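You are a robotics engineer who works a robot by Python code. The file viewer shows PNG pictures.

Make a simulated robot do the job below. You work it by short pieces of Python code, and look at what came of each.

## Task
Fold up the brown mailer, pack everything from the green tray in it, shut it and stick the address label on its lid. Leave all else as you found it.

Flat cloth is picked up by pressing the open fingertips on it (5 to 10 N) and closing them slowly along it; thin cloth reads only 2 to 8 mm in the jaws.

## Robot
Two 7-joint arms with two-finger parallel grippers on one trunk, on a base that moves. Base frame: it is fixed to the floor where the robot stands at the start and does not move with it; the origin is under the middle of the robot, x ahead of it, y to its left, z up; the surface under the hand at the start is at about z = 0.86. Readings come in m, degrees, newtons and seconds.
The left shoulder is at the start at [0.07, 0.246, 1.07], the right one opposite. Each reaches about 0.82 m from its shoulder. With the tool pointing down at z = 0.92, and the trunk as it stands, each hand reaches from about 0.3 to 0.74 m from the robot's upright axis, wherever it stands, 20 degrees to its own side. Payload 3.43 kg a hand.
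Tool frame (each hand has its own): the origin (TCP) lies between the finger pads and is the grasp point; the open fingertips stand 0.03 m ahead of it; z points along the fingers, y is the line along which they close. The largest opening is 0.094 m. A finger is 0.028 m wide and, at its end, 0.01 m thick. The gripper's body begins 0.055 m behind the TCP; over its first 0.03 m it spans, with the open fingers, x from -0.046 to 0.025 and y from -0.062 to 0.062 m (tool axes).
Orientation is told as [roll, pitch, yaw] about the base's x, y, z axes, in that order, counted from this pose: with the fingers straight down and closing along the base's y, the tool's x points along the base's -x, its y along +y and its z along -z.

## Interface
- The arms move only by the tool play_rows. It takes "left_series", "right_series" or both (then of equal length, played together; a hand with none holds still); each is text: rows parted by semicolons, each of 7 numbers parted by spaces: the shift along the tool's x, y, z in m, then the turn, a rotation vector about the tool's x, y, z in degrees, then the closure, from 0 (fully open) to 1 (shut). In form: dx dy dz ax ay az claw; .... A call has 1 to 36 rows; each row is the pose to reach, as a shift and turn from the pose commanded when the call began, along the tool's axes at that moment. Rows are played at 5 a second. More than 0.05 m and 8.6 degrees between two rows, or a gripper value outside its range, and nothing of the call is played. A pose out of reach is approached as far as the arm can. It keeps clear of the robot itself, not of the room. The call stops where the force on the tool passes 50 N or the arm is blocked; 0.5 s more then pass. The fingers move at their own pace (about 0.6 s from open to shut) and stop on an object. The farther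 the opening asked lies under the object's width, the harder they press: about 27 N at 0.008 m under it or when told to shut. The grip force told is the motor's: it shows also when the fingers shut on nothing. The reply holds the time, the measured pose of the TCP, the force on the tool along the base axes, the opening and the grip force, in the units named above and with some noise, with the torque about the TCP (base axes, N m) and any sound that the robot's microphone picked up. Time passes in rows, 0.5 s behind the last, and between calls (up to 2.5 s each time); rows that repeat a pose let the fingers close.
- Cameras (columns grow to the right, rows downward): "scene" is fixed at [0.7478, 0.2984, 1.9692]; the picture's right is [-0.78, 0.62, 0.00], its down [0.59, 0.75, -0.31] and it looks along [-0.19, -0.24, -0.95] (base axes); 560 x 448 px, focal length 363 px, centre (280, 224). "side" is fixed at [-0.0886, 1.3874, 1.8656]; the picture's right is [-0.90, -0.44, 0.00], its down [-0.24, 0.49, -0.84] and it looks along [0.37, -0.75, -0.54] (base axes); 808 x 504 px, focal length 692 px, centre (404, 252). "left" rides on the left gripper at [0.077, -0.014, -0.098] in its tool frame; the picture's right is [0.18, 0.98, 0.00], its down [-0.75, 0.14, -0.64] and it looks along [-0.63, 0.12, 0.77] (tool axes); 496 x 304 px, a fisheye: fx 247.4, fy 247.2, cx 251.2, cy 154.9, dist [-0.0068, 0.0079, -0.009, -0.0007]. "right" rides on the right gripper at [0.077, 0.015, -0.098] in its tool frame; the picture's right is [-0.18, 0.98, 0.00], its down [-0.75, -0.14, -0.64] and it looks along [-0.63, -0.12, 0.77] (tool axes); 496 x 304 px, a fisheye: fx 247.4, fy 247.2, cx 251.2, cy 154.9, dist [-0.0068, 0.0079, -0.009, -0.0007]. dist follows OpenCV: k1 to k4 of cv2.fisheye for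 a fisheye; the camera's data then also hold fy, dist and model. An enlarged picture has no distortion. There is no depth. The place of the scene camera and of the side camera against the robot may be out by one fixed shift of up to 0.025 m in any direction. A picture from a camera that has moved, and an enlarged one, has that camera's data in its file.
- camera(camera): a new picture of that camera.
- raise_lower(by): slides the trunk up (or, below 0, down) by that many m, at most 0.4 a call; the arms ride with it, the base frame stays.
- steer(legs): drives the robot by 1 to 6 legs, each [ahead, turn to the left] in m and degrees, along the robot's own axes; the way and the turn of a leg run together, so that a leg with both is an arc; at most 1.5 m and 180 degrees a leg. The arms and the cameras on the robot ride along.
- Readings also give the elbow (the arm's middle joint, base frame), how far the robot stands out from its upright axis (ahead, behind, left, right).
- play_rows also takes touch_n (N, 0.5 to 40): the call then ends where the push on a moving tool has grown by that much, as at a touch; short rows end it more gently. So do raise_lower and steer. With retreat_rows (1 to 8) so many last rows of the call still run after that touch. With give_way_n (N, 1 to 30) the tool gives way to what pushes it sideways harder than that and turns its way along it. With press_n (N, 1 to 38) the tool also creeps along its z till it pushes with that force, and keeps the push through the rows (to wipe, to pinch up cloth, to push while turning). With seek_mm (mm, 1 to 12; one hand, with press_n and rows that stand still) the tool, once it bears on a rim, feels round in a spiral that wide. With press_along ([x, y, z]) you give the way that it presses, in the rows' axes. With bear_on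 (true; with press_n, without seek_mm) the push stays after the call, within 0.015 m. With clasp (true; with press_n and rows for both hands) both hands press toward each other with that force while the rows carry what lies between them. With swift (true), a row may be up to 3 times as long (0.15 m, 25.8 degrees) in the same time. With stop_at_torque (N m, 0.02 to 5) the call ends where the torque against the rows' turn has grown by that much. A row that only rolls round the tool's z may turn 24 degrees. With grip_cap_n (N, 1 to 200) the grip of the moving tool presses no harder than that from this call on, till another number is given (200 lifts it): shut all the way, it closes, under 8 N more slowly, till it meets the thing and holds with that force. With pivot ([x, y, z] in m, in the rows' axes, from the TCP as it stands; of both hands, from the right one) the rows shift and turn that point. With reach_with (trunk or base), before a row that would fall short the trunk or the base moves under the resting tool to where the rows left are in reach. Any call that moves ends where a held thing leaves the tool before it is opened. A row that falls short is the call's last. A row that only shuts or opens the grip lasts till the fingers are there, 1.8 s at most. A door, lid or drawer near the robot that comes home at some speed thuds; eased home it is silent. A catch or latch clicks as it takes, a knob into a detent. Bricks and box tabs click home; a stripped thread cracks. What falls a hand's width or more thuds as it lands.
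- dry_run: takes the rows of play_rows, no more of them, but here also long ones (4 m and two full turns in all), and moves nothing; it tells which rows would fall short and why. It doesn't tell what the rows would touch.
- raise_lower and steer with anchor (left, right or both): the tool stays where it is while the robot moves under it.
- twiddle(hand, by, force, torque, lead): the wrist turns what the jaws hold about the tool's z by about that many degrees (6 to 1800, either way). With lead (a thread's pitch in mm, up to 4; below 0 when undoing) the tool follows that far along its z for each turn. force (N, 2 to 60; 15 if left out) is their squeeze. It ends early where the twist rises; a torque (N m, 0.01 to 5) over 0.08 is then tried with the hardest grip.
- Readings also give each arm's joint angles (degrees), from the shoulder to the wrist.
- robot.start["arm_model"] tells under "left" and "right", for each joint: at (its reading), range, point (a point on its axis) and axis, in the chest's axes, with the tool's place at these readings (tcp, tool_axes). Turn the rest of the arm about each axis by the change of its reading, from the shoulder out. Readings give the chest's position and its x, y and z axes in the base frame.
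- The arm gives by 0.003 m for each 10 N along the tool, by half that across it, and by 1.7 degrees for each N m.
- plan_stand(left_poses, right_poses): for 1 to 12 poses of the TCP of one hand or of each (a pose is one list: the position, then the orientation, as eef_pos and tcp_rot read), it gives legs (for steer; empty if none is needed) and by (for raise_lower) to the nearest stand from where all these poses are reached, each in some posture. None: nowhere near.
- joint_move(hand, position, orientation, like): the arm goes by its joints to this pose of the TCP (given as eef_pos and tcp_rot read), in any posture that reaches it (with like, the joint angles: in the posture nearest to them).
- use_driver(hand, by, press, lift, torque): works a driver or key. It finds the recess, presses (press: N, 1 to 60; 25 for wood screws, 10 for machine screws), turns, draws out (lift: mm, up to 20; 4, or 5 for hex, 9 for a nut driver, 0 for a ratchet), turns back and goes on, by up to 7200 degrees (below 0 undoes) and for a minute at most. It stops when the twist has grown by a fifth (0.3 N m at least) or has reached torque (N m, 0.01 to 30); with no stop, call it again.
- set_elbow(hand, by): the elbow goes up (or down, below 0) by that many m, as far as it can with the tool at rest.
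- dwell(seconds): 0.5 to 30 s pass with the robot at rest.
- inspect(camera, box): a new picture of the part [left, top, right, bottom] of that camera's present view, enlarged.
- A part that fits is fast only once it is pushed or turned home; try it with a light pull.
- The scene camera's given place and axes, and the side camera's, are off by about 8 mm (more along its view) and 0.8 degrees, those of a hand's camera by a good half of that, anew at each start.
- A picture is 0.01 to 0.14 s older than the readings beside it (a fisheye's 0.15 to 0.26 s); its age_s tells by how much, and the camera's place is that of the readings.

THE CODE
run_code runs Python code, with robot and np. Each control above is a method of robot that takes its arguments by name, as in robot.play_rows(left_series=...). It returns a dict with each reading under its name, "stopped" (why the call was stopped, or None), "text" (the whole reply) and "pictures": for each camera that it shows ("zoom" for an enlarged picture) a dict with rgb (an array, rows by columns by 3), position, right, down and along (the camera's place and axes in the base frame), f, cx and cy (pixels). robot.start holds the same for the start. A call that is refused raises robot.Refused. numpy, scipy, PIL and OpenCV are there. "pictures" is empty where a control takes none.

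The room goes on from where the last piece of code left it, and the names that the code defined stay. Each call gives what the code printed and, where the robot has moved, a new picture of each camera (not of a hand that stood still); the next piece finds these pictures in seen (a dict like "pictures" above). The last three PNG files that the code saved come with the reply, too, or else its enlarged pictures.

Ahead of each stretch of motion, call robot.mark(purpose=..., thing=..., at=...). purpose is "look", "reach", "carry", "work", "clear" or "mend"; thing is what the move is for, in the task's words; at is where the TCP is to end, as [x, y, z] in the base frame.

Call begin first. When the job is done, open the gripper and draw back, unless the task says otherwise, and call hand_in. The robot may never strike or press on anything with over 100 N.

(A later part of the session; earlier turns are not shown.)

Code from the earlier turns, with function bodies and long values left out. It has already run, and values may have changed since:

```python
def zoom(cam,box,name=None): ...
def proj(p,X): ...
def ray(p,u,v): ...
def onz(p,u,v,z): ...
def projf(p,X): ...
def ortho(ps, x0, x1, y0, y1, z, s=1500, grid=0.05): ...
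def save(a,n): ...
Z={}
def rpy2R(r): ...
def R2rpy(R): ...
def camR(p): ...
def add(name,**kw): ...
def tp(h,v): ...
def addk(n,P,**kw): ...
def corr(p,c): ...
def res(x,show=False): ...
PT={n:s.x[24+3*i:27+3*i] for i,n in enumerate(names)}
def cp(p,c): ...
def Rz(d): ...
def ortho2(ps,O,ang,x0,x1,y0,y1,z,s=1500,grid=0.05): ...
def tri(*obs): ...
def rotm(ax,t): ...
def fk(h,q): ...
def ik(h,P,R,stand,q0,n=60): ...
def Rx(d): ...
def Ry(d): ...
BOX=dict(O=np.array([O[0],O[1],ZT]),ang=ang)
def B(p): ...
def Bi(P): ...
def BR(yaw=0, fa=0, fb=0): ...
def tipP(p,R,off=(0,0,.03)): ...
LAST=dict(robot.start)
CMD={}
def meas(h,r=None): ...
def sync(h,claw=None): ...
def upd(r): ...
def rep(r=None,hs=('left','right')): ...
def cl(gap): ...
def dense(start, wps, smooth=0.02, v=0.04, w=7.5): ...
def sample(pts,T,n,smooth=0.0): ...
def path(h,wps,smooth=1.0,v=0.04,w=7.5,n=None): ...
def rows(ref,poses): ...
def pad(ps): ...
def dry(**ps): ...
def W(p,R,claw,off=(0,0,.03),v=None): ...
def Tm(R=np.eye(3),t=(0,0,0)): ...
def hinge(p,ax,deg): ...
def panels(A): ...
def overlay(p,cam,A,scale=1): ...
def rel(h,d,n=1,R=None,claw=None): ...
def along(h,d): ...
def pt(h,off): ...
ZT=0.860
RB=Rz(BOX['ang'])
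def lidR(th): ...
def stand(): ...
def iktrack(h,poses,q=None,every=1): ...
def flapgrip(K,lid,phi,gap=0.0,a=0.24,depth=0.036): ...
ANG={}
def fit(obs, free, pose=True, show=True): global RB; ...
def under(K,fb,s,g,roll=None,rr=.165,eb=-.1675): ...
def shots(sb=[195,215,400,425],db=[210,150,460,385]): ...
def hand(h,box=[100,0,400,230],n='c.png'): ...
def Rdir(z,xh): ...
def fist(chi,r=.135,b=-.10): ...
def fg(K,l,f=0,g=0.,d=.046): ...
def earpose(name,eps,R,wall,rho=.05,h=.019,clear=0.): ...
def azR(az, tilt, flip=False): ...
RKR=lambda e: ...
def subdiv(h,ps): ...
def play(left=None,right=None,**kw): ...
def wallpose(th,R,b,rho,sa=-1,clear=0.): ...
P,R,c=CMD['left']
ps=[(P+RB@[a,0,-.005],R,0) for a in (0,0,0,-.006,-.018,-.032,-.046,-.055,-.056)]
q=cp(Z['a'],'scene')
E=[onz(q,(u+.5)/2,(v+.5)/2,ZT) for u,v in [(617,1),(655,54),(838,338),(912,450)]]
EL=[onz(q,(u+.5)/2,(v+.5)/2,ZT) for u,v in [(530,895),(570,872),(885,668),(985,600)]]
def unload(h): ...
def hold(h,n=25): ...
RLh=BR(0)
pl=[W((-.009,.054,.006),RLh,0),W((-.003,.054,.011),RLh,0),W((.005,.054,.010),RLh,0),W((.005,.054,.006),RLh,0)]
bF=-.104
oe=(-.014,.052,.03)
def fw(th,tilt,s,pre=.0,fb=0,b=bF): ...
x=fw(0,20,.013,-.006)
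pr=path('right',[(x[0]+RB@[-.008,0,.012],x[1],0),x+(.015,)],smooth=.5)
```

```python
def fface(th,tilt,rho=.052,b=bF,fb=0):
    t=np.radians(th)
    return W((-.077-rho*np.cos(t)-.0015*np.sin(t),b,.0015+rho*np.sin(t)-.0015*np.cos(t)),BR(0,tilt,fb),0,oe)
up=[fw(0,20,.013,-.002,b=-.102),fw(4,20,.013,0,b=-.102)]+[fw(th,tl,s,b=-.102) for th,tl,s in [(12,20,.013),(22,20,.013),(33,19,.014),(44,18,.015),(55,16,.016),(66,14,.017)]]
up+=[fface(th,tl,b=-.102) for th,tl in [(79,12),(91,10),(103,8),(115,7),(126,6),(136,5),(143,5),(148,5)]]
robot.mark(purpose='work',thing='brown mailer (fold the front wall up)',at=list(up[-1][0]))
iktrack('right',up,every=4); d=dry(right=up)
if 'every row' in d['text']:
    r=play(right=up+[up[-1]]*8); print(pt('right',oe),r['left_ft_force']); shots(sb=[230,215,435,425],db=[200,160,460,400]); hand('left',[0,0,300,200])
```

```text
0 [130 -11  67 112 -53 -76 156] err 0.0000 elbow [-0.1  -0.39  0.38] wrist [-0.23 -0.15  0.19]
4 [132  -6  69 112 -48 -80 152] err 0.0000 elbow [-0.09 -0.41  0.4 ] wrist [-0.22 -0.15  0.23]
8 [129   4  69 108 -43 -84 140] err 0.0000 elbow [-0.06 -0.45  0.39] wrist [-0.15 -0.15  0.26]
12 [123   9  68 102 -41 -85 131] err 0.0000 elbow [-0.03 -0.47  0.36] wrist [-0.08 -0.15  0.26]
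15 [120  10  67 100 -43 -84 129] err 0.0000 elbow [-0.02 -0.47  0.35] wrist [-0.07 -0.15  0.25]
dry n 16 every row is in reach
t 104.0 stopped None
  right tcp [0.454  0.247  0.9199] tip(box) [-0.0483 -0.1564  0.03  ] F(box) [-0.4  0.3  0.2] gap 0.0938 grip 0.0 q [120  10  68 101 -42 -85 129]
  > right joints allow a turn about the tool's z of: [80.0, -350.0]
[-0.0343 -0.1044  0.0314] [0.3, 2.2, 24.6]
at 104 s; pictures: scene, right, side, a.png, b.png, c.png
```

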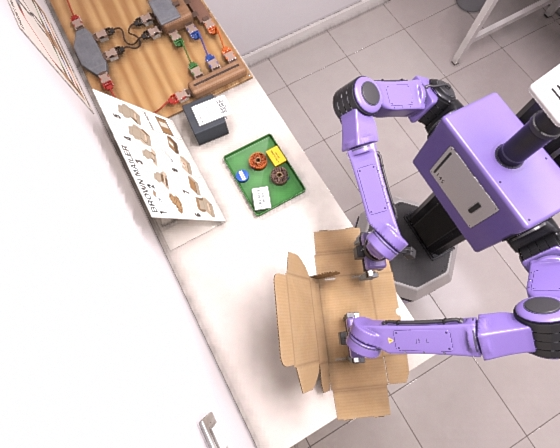

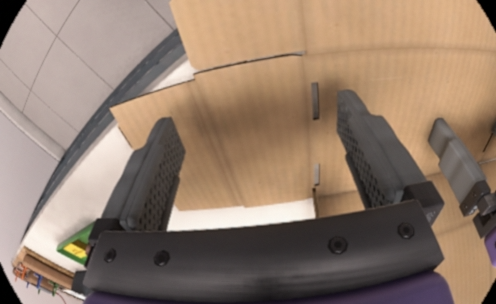

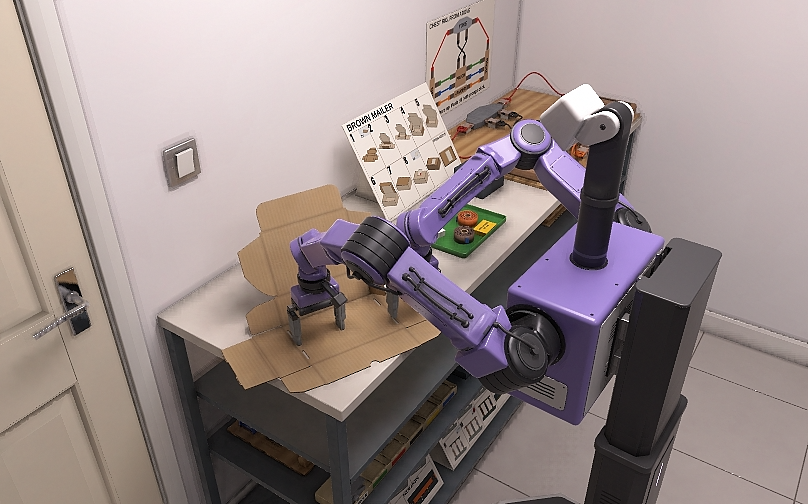

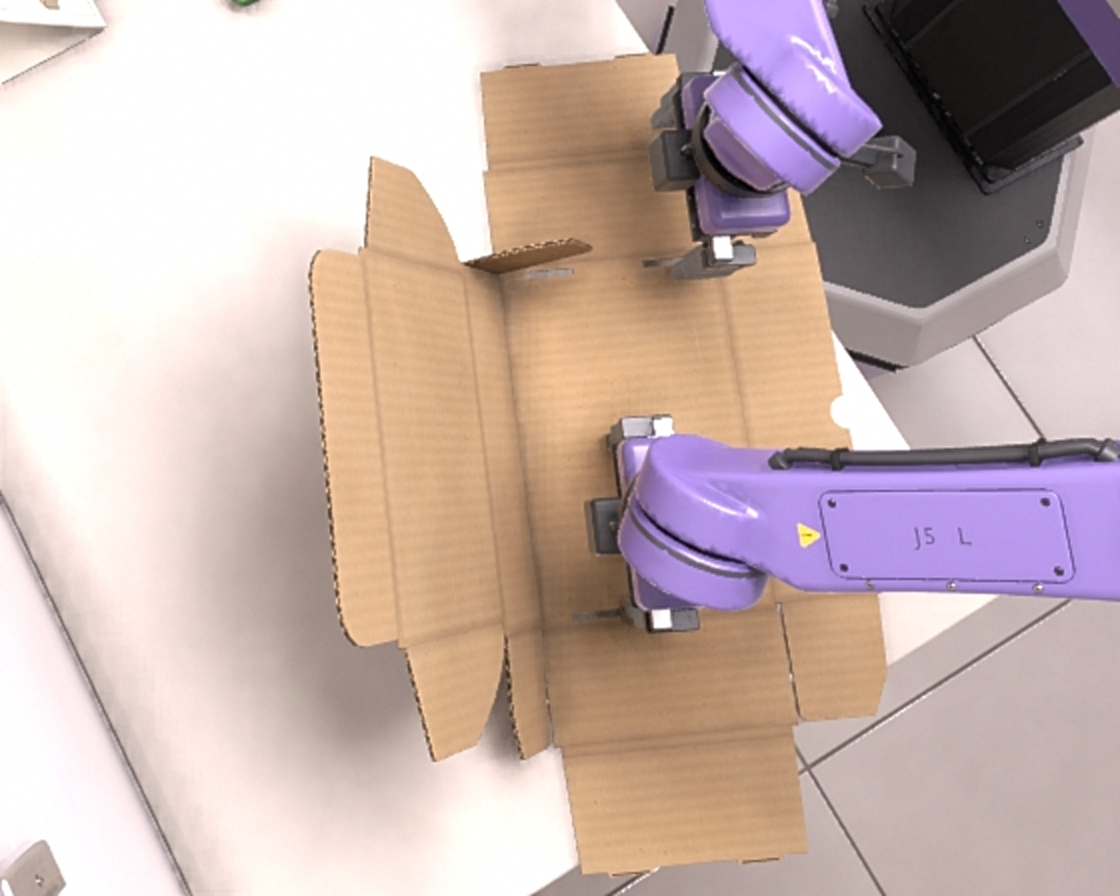

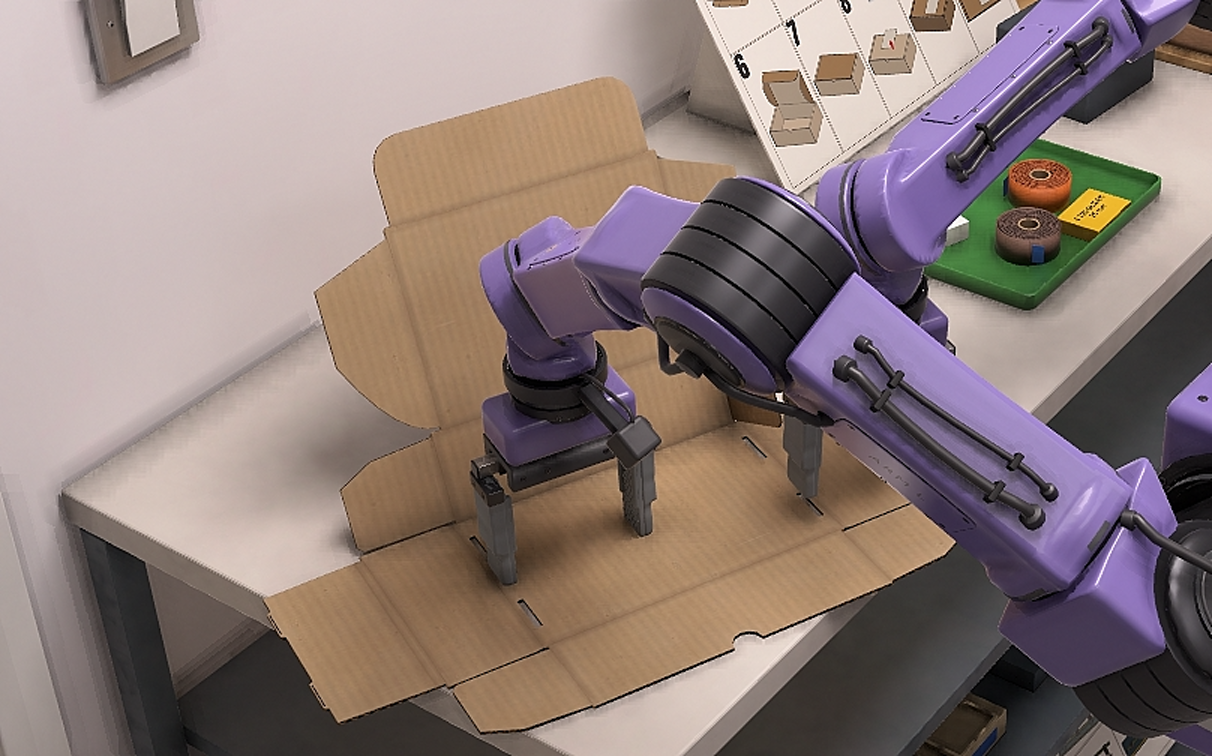

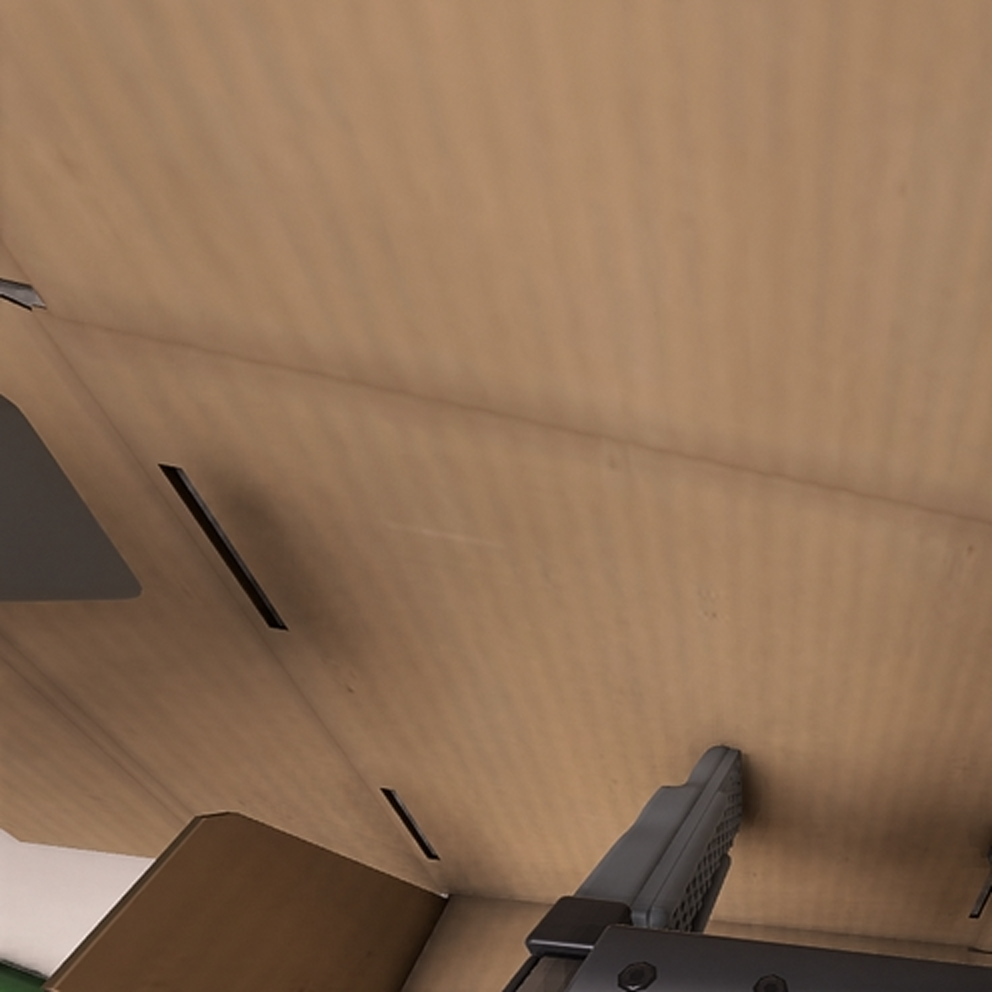

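```python
ANG['F']=0
Z['r']=zoom('right',[100,0,400,230]); Z['l']=zoom('left',[0,0,300,200])
fit([(Z['a'],'scene',2,[('IR',-.071,-.262,675,54),('IR',.071,-.262,481,73),('IL',.071,.262,582,874),('IL',-.071,.262,807,852),('eFL',-.128,.188,877,715),('F',-.146,-.116,814,242),('base',.078,.117,546,628),
 ('lid',.296,.108,398,647),('lid',.296,-.108,358,249),('dL',.269,.168,433,760),('dR',.269,-.168,372,157),('eKL',.128,.188,523,759),('eKR',.080,-.188,591,248),('K',.146,.115,505,639)]),
 (Z['b'],'side',1.5,[('IL',.071,.262,265,598),('IL',-.071,.262,339,720),('lid',.296,.108,384,229),('lid',.296,-.108,655,151),('dL',.269,.168,315,293),('eFL',-.128,.188,483,729),('eKL',.128,.188,341,490),('base',-.078,.117,545,649),('F',-.146,.116,594,705)]),
 (Z['l'],'left',2,[('base',-.078,-.117,42,305),('base',.078,-.117,446,895)])],['K','lid','dR','dL','eKL','eKR','F'])
save(overlay(Z['r'],'right',ANG,2),'a.png'); save(overlay(zoom('side',[270,310,430,400]),'side',ANG,1.5),'b.png')
print(pt('right',oe),Bi(CMD['right'][0]+CMD['right'][1]@oe),pt('left',(0,0,.03)))
```

```text
O [0.5819 0.3494 0.86  ] ang -32.28 {'K': np.float64(63.8), 'lid': np.float64(-0.4), 'dR': np.float64(1.4), 'dL': np.float64(1.4), 'eKL': np.float64(-3.3), 'eKR': np.float64(85.0), 'T': 0, 'F': np.float64(1.7)}
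res mm [1.3 1.6 1.  1.6 0.9 1.9 3.8 0.9 0.9 1.4 2.  0.5 2.9 3.4 1.2 1.8 0.8 1.5 1.8 2.3 0.4 1.9 0.4 0.9 5. ]
[-0.036  -0.1031  0.0314] [-0.0353 -0.1007  0.0303] [0.0046 0.0559 0.003 ]
at 104 s; pictures: a.png, b.png
```

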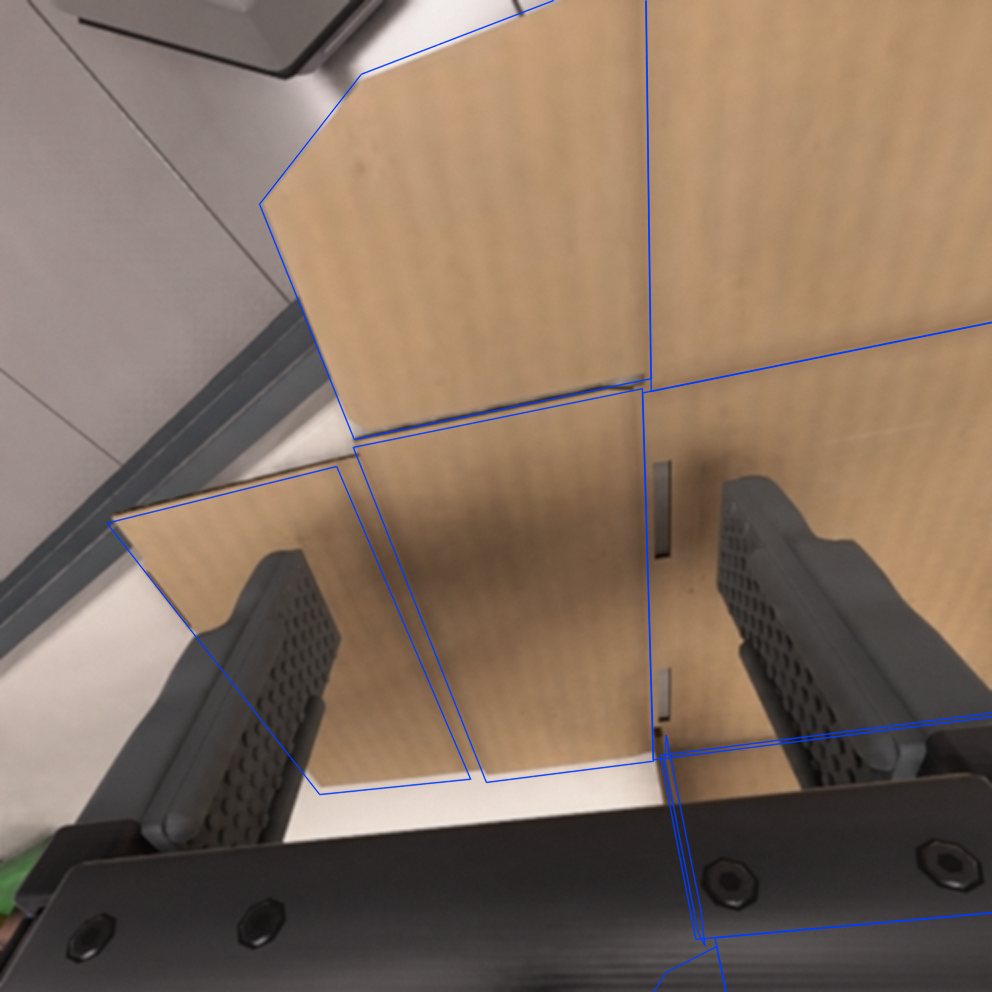

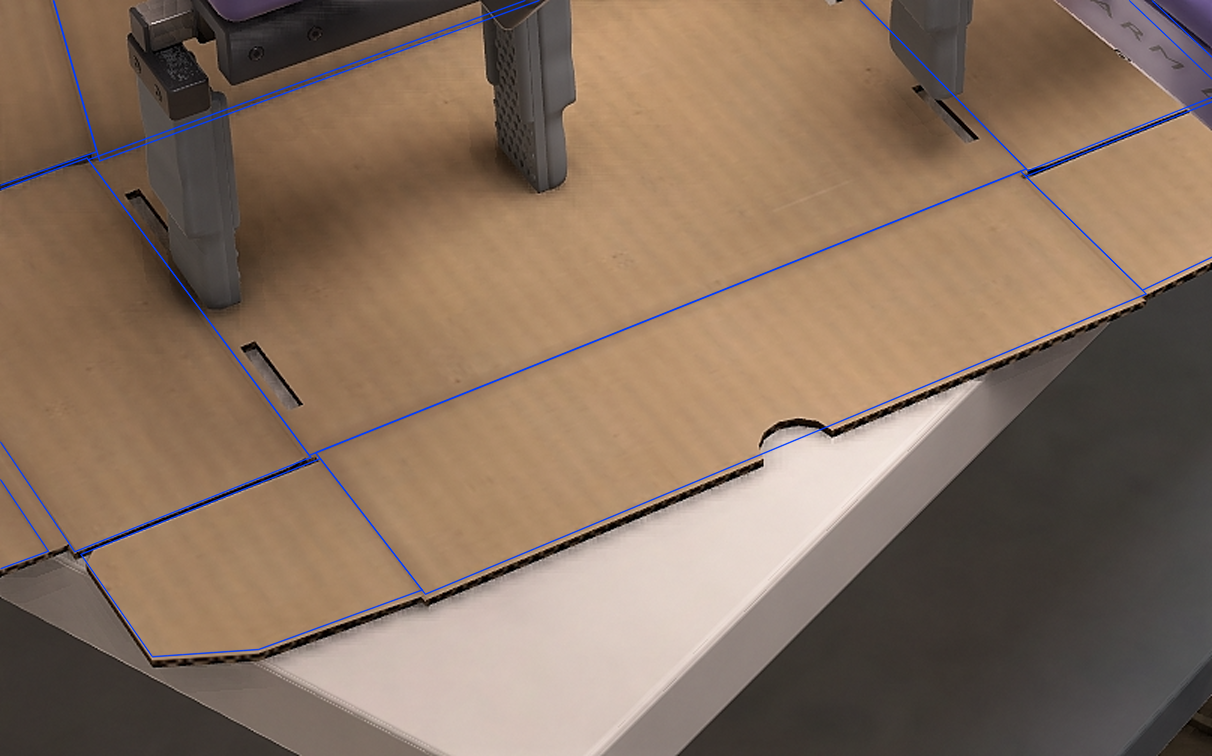

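```python
sync('right'); P,R,c=CMD['right']
x=fw(0,40,.019,-.004,b=-.107)
pr=path('right',[(x[0]+RB@[-.016,0,.035],BR(0,34),0),(x[0]+RB@[-.012,0,.004],x[1],0,.02),x+(.008,)],smooth=.7)
pr+=[fw(th,40,s,b=b) for th,s,b in [(3,.018,-.107),(9,.018,-.107),(17,.019,-.107),(27,.019,-.104),(38,.018,-.098),(49,.016,-.091)]]+[fface(60,34,.054,b=-.084)]
robot.mark(purpose='mend',thing='brown mailer (front wall, from below)',at=list(pr[-1][0]))
iktrack('right',pr,every=3); d=dry(right=pr)
if 'every row' in d['text']:
    r=play(right=pr); print(pt('right',oe),r['left_ft_force']); save(overlay(zoom('side',[270,290,440,400]),'side',dict(ANG,F=60),1.5),'b.png')
```

```text
0 [125   6  67 107 -47 -82 137] err 0.0001 elbow [-0.05 -0.46  0.37] wrist [-0.12 -0.16  0.24]
3 [138 -14  69 115 -52 -82 163] err 0.0001 elbow [-0.14 -0.39  0.41] wrist [-0.27 -0.16  0.2 ]
6 [139 -23  67 114 -57 -84 172] err 0.0047 elbow [-0.16 -0.35  0.39] wrist [-0.29 -0.16  0.15]
7 [138 -23  66 114 -58 -83 172] err 0.0028 elbow [-0.16 -0.35  0.39] wrist [-0.29 -0.16  0.15]
9 [139 -22  67 114 -57 -84 171] err 0.0001 elbow [-0.16 -0.36  0.4 ] wrist [-0.29 -0.16  0.16]
12 [140 -18  68 113 -54 -87 167] err 0.0000 elbow [-0.15 -0.37  0.41] wrist [-0.27 -0.15  0.19]
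14 [137 -12  69 109 -52 -87 158] err 0.0000 elbow [-0.13 -0.39  0.41] wrist [-0.24 -0.14  0.22]
dry n 15 right hand would fall short: row 5, 6, 7, 8, 9, 10, 11, 12, 13 (row 5: the arm would meet the robot's body; short by 0.015 m and 4.0 degrees; another posture of the arm reaches the last pose; with reach_with the robot looks for a place from which the rows are in reach)
at 104 s; pictures: scene, side
```

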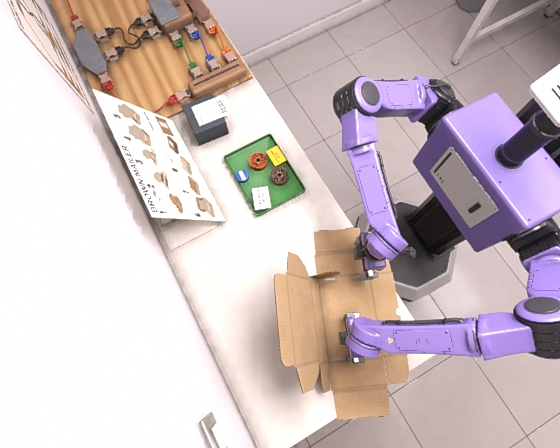

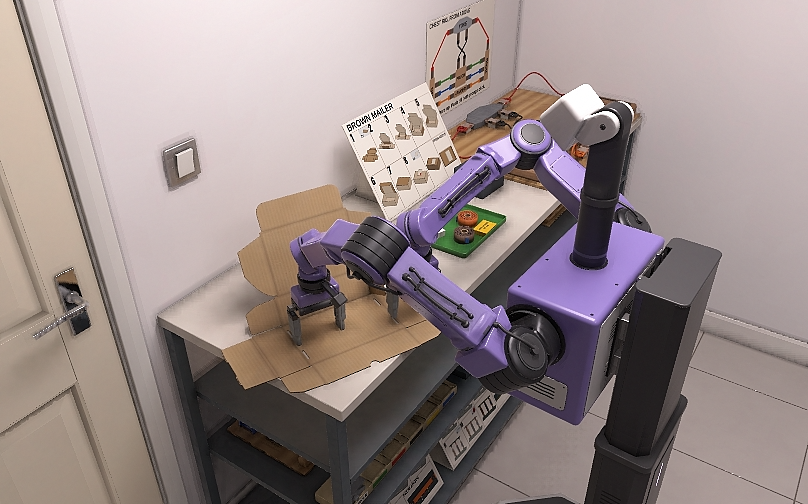

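```python
def fw2(th,tilt,s,pre=0.,fb=0,b=-.107,yaw=0):
    t=np.radians(th); z=np.array([np.tan(np.radians(tilt)),np.tan(np.radians(fb)),-1.])
    y=np.array([-np.sin(np.radians(yaw)),np.cos(np.radians(yaw)),0]); z/=np.linalg.norm(z); y=y-z*(y@z); y/=np.linalg.norm(y)
    Rl=np.stack([np.cross(y,z),y,z],1)
    c=np.array([-.077-(.069-pre)*np.cos(t)-.0015*np.sin(t),b,.0015+(.069-pre)*np.sin(t)-.0015*np.cos(t)])
    return W(c+s*z,RB@Rl,0,oe)
for tilt,fb,yaw in [(38,18,10),(38,25,15),(35,15,10),(33,10,8)]:
    x=fw2(0,tilt,.02,-.004,fb,yaw=yaw); x0=fw2(0,tilt-6,.02,-.004,fb*.5,yaw=yaw)
    pr=path('right',[(x[0]+RB@[-.012,0,.055],x0[1],0),(x[0]+RB@[-.012,0,.004],x[1],0,.02),x+(.008,)],smooth=.7)
    pr+=[fw2(th,tilt,s,0,fb*k,b,yaw*k) for th,s,b,k in [(3,.019,-.107,1),(9,.019,-.107,1),(17,.019,-.107,1),(27,.019,-.104,.8),(38,.018,-.098,.55),(49,.016,-.091,.3)]]+[fface(60,32,.054,b=-.084)]
    print(tilt,fb,yaw); d=dry(right=pr)
    print([tuple(Bi(p[0]+p[1]@[-.014,-.047,.03]).round(3).tolist()) for p in pr[2:]])
```

```text
38 18 10
dry n 16 every row is in reach
[(-0.098, -0.202, 0.028), (-0.118, -0.201, 0.028), (-0.127, -0.2, 0.018), (-0.126, -0.199, 0.001), (-0.124, -0.198, -0.016), (-0.119, -0.197, -0.024), (-0.112, -0.197, -0.026), (-0.109, -0.197, -0.022), (-0.108, -0.197, -0.014), (-0.106, -0.197, -0.005), (-0.107, -0.197, 0.008), (-0.107, -0.193, 0.023), (-0.106, -0.188, 0.037), (-0.105, -0.183, 0.048)]
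38 25 15
dry n 16 every row is in reach
[(-0.089, -0.2, 0.027), (-0.106, -0.198, 0.027), (-0.116, -0.197, 0.019), (-0.116, -0.194, 0.001), (-0.114, -0.192, -0.017), (-0.109, -0.191, -0.026), (-0.102, -0.191, -0.028), (-0.098, -0.191, -0.024), (-0.098, -0.191, -0.017), (-0.096, -0.191, -0.007), (-0.098, -0.193, 0.006), (-0.101, -0.191, 0.021), (-0.102, -0.188, 0.036), (-0.105, -0.183, 0.048)]
35 15 10
dry n 15 every row is in reach
[(-0.112, -0.202, 0.029), (-0.128, -0.202, 0.023), (-0.129, -0.2, 0.005), (-0.127, -0.199, -0.013), (-0.122, -0.198, -0.022), (-0.115, -0.198, -0.025), (-0.112, -0.199, -0.021), (-0.111, -0.199, -0.013), (-0.109, -0.199, -0.004), (-0.109, -0.198, 0.009), (-0.109, -0.194, 0.023), (-0.107, -0.189, 0.037), (-0.105, -0.183, 0.048)]
33 10 8
dry n 15 every row is in reach
[(-0.121, -0.203, 0.03), (-0.135, -0.203, 0.022), (-0.135, -0.202, 0.005), (-0.133, -0.202, -0.012), (-0.129, -0.201, -0.02), (-0.122, -0.201, -0.022), (-0.118, -0.201, -0.018), (-0.118, -0.201, -0.011), (-0.116, -0.201, -0.001), (-0.115, -0.2, 0.011), (-0.113, -0.195, 0.025), (-0.109, -0.189, 0.037), (-0.105, -0.183, 0.048)]
at 104 s; pictures: scene, side
```

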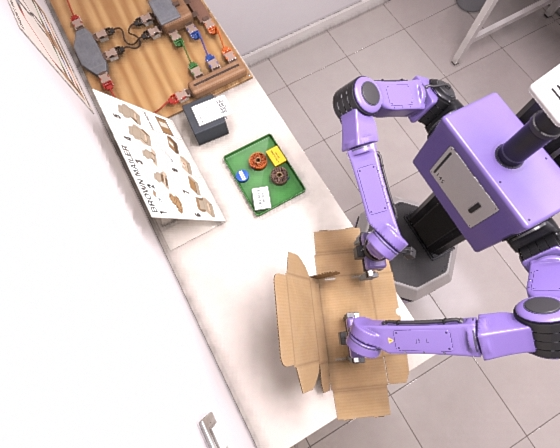

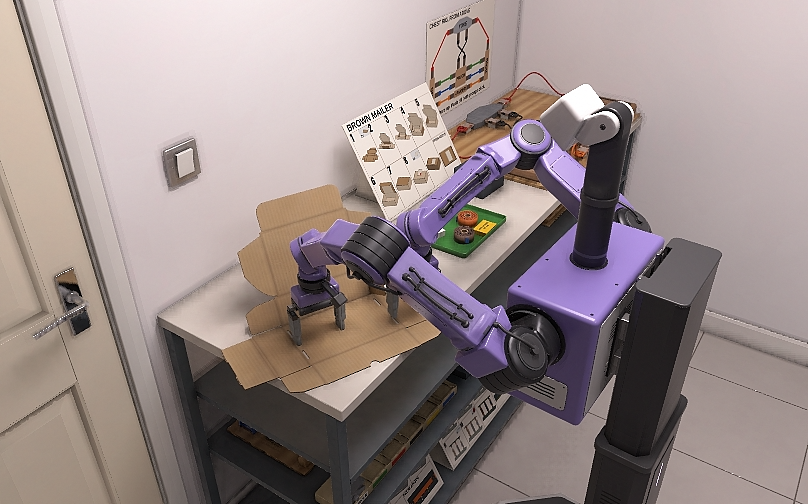

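```python
tilt,fb,yaw=36,15,9
x=fw2(0,tilt,.021,-.004,fb,b=-.108,yaw=yaw); x0=fw2(0,tilt-6,.02,-.004,fb*.5,yaw=yaw)
pr=path('right',[(x[0]+RB@[-.014,0,.055],x0[1],0),(x[0]+RB@[-.013,0,.004],x[1],0,.02),x+(.008,)],smooth=.7)
pr+=[fw2(th,tilt,s,0,fb*k,b,yw) for th,s,b,k,yw in [(3,.020,-.108,1,9),(9,.020,-.108,1,9),(17,.021,-.108,1,8),(27,.021,-.106,.8,5),(38,.019,-.102,.55,1),(49,.017,-.094,.3,-3)]]+[fw2(60,31,.016,0,2,-.086,-6)]
robot.mark(purpose='mend',thing='brown mailer (front wall, from below)',at=list(pr[-1][0]))
d=dry(right=pr)
if 'every row' in d['text']:
    r=play(right=pr); print(pt('right',oe),r['left_ft_force']); save(overlay(zoom('side',[270,290,440,400]),'side',dict(ANG,F=60),1.5),'b.png')
```

```text
dry n 15 every row is in reach
t 107.5 stopped None
  right tcp [0.3939 0.3076 0.9212] tip(box) [-0.1212 -0.1351  0.0355] F(box) [-2.3 -1.4 -3.1] gap 0.0935 grip 0.0 q [136 -10  69 110 -53 -85 161]
  > right joints allow a turn about the tool's z of: [10.0, -360.0]
[-0.1062 -0.0844  0.0458] [1.2, 1.0, 24.1]
at 108 s; pictures: scene, right, side, b.png
```

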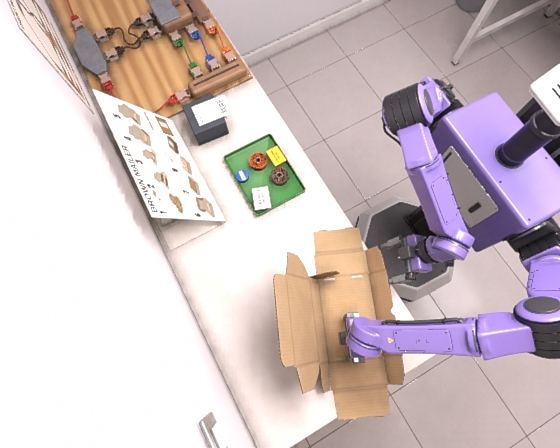

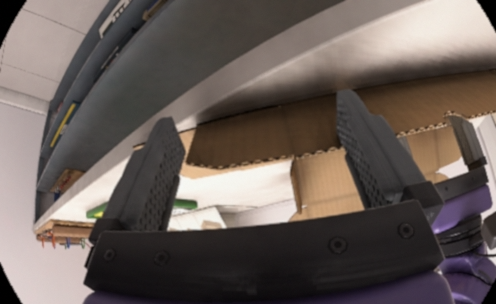

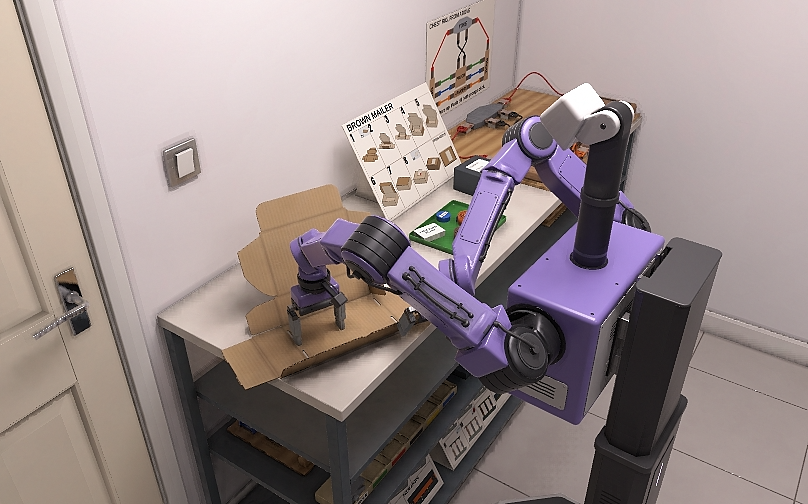

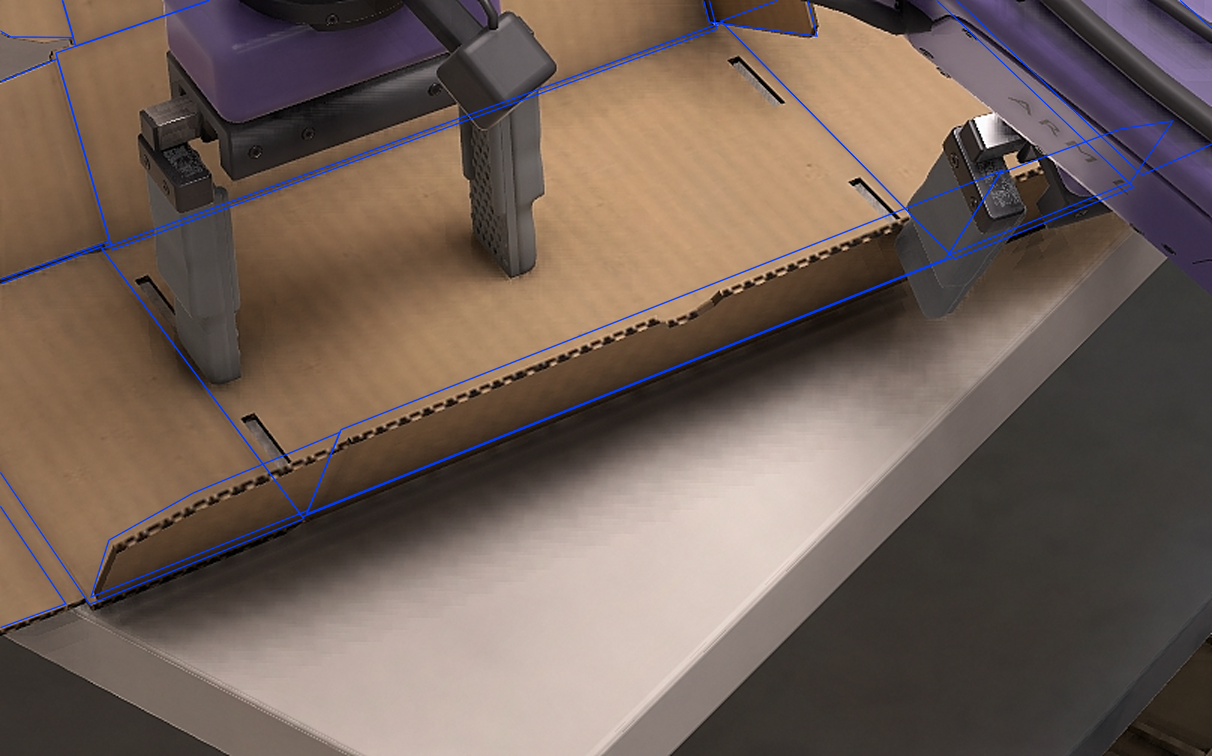

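```python
def ff(th,tilt,b=-.072,rho=.054,yaw=-7): return fw2(th,tilt,0,.069-rho,0,b,yaw)
up=[ff(71,28,-.080),ff(83,24,-.075),ff(95,20),ff(107,16),ff(119,13),ff(130,10),ff(139,8),ff(146,7),ff(151,7)]
robot.mark(purpose='work',thing='brown mailer (fold the front wall up)',at=list(up[-1][0]))
d=dry(right=up)
if 'every row' in d['text']:
    r=play(right=up+[up[-1]]*8); print(pt('right',oe),r['left_ft_force']); save(overlay(zoom('side',[250,270,440,400]),'side',dict(ANG,F=145),1.5),'b.png'); hand('left',[60,0,440,200])
```

```text
dry n 9 every row is in reach
t 111.0 stopped None
  right tcp [0.4687 0.2797 0.9245] tip(box) [-0.0547 -0.1189  0.0347] F(box) [-8.4  0.2 12.3] gap 0.0939 grip 0.1 q [120   4  68  94 -43 -85 135]
  > right joints allow a turn about the tool's z of: [60.0, -350.0]
[-0.0353 -0.0688  0.0379] [3.8, -1.5, 24.7]
at 111 s; pictures: scene, right, side, b.png, c.png
```

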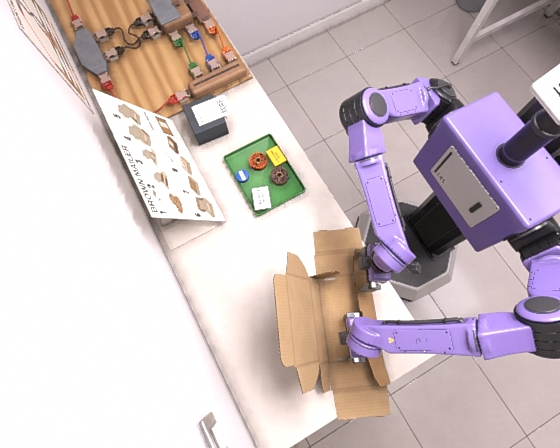

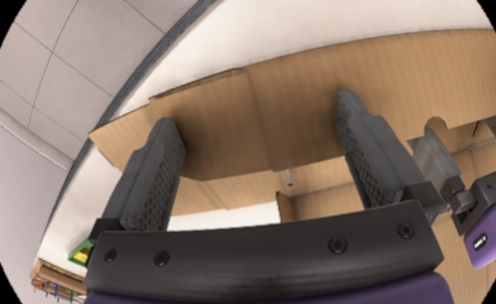

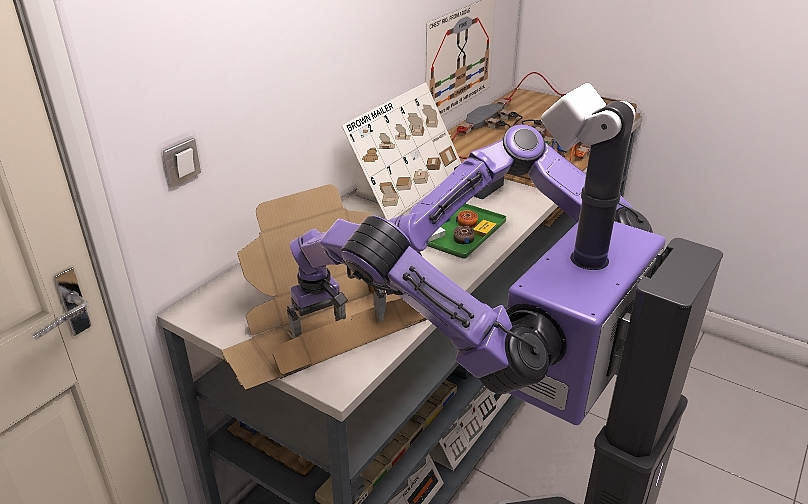

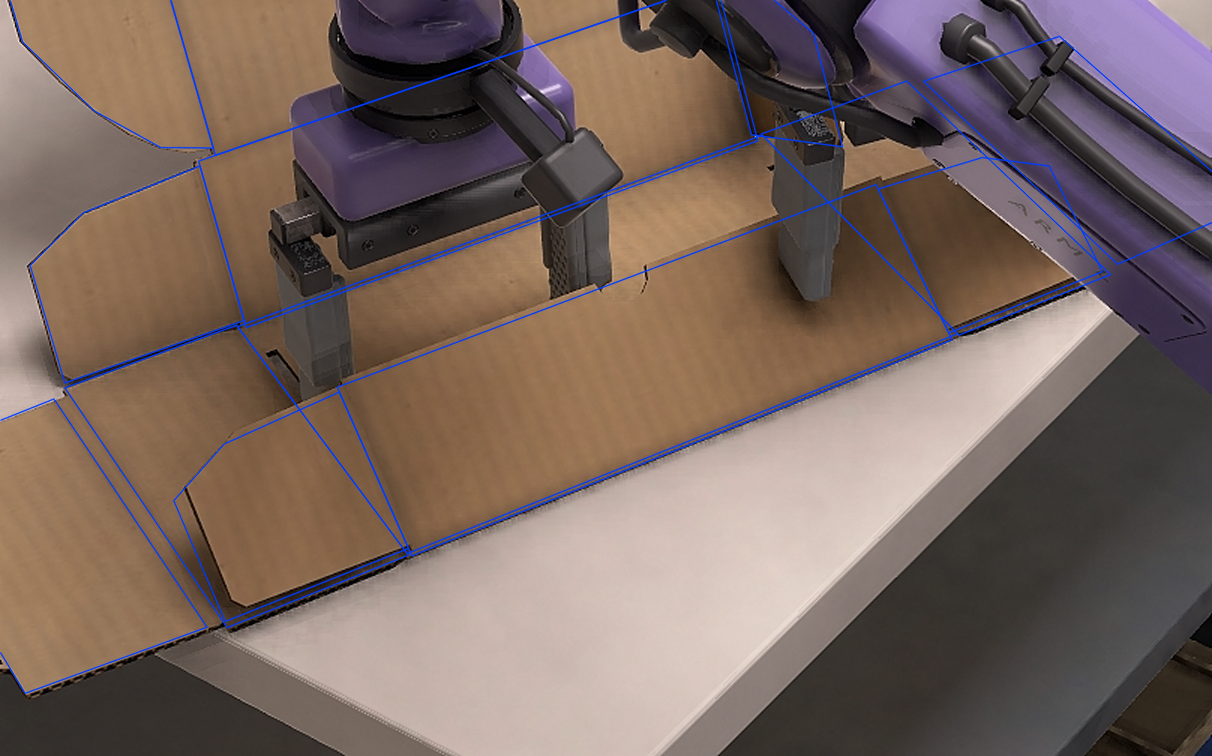

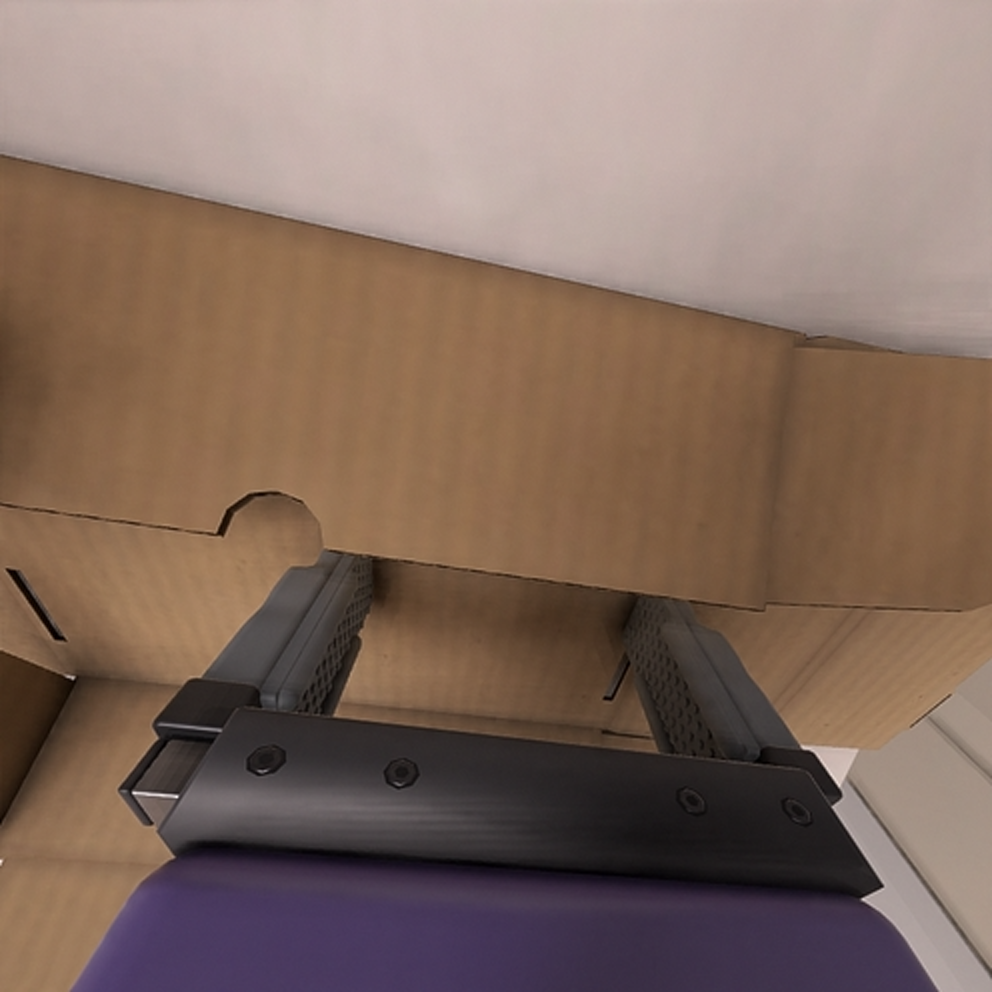

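```python
def book(psi,g,b2,s=-1,z=.022,aw=-.080,tilt=0):
    # s=-1: right front ear, +y finger backs the wall ; s=+1: left front ear, -y finger backs it
    yaw=-s*psi; R=BR(yaw,0,-s*tilt); yh=np.array([-np.sin(np.radians(psi)),np.cos(np.radians(psi))]); xh=np.array([-yh[1],yh[0]])
    P2=np.array([aw-.014*abs(np.cos(np.radians(psi))),b2]); P1=P2-g*yh
    cs=[P1+k*.014*xh-m*.010*yh-[-.078,-.116] for k in(-1,1) for m in(0,1)]
    es=[((np.degrees(np.arctan2(c[0],-c[1]))+40)%360-40+np.degrees(.0015/np.hypot(*c)),np.hypot(*c)) for c in cs]
    return W((P2[0],-s*P2[1],z),R,cl(g),(0,-s*g/2,.03)),max(es)
SCH=[(0,.090,-.074),(8,.090,-.074),(16,.088,-.074),(24,.086,-.074),(32,.083,-.074),(40,.078,-.074),(48,.072,-.073),(56,.064,-.072),(64,.055,-.071),(72,.044,-.070),(80,.031,-.069),(86,.019,-.069),(88,.011,-.069)]
for x in SCH: print(x,np.round(book(*x)[1],3))
ret=[ff(th,tl) for th,tl in [(138,6),(124,4),(110,3),(98,2)]]+[book(-4,.094,-.072,z=.040)[0],book(0,.092,-.074,z=.026)[0]]
bk=[book(*x,tilt=np.interp(x[0],[0,60],[0,6]))[0] for x in SCH]
iktrack('right',ret+bk,every=4); d=dry(right=ret+bk)
```

```text
(0, 0.09, -0.074) [-0.494  0.058]
(8, 0.09, -0.074) [14.968  0.046]
(16, 0.088, -0.074) [31.806  0.045]
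(24, 0.086, -0.074) [48.794  0.045]
(32, 0.083, -0.074) [65.291  0.047]
(40, 0.078, -0.074) [81.452  0.049]
(48, 0.072, -0.073) [97.454  0.052]
(56, 0.064, -0.072) [112.783   0.055]
(64, 0.055, -0.071) [126.69    0.058]
(72, 0.044, -0.07) [140.343   0.061]
(80, 0.031, -0.069) [154.134   0.062]
(86, 0.019, -0.069) [165.518   0.062]
(88, 0.011, -0.069) [172.962   0.061]
0 [120   4  69  94 -41 -86 135] err 0.0002 elbow [-0.04 -0.44  0.35] wrist [-0.08 -0.12  0.26]
4 [119   4  72  95 -36 -87 134] err 0.0000 elbow [-0.04 -0.44  0.34] wrist [-0.1  -0.12  0.26]
8 [112   6  74  94 -43 -88 115] err 0.0000 elbow [-0.03 -0.45  0.31] wrist [-0.08 -0.12  0.24]
12 [104   7  80  90 -49 -93  83] err 0.0000 elbow [-0.01 -0.45  0.28] wrist [-0.06 -0.12  0.24]
16 [ 98   3  86  86 -53 -98  54] err 0.0000 elbow [-0.02 -0.43  0.25] wrist [-0.07 -0.09  0.24]
18 [ 98   3  87  86 -54 -99  47] err 0.0001 elbow [-0.02 -0.42  0.25] wrist [-0.08 -0.09  0.24]
dry n 19 every row is in reach
at 111 s; pictures: scene, side
```

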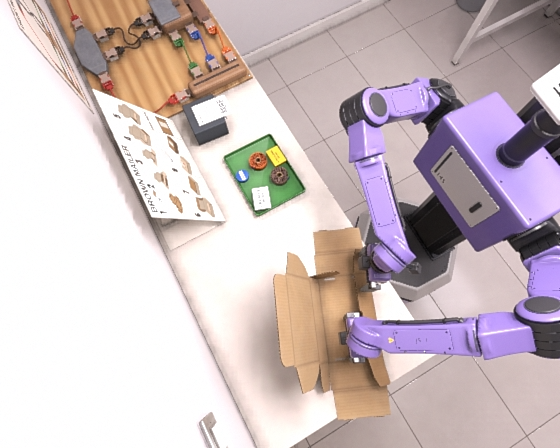

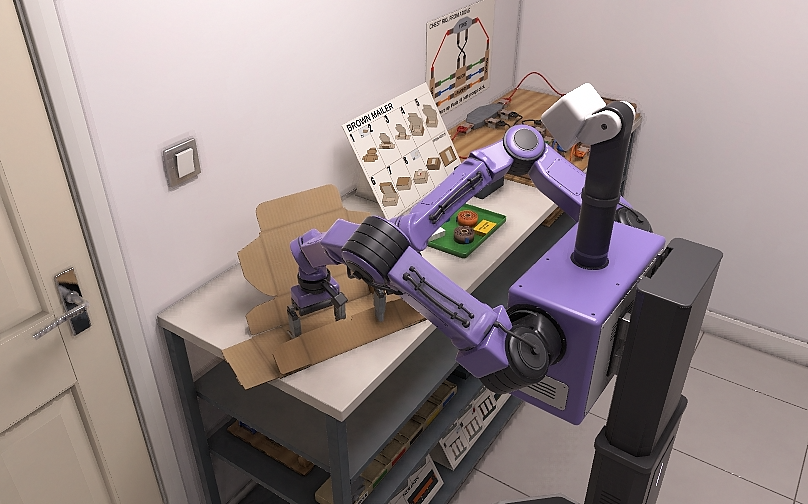

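```python
robot.mark(purpose='work',thing='brown mailer (fold the right front ear in)',at=list(bk[-1][0]))
r=play(right=ret+bk+[bk[-1]]*10); print(r['left_ft_force']); hand('left',[0,0,300,200])
op=[book(*x,tilt=5)[0] for x in [(82,.032,-.070),(74,.052,-.071),(66,.070,-.072),(58,.084,-.074),(50,.094,-.080),(42,.094,-.084),(34,.094,-.086)]]
P,R,c=op[-1]; op+=[(P+[0,0,.03],R,0),(P+[0,0,.065],R,0)]
robot.mark(purpose='clear',thing='brown mailer (right front ear)',at=list(op[-1][0]))
r=play(right=op); shots(sb=[230,215,435,425],db=[200,160,460,400])
```

```text
t 116.9 stopped None
  right tcp [0.4834 0.3221 0.904 ] tip(box) [-0.0686 -0.0729  0.0141] F(box) [ 2.2 -7.8 -0.8] gap 0.0144 grip 10.5 q [ 96   3  86  86 -54 -99  48]
  > right joints allow a turn about the tool's z of: [160.0, -250.0]
[4.5, 4.0, 26.6]
t 119.3 stopped None
  right tcp [0.459  0.2769 0.9755] tip(box) [-0.0653 -0.1244  0.0856] F(box) [ 0.3 -0.5 -0.4] gap 0.0937 grip 0.1 q [113  12  82  96 -40 -96  98]
  > right joints allow a turn about the tool's z of: [120.0, -310.0]
at 119 s; pictures: scene, right, side, c.png, a.png, b.png
```

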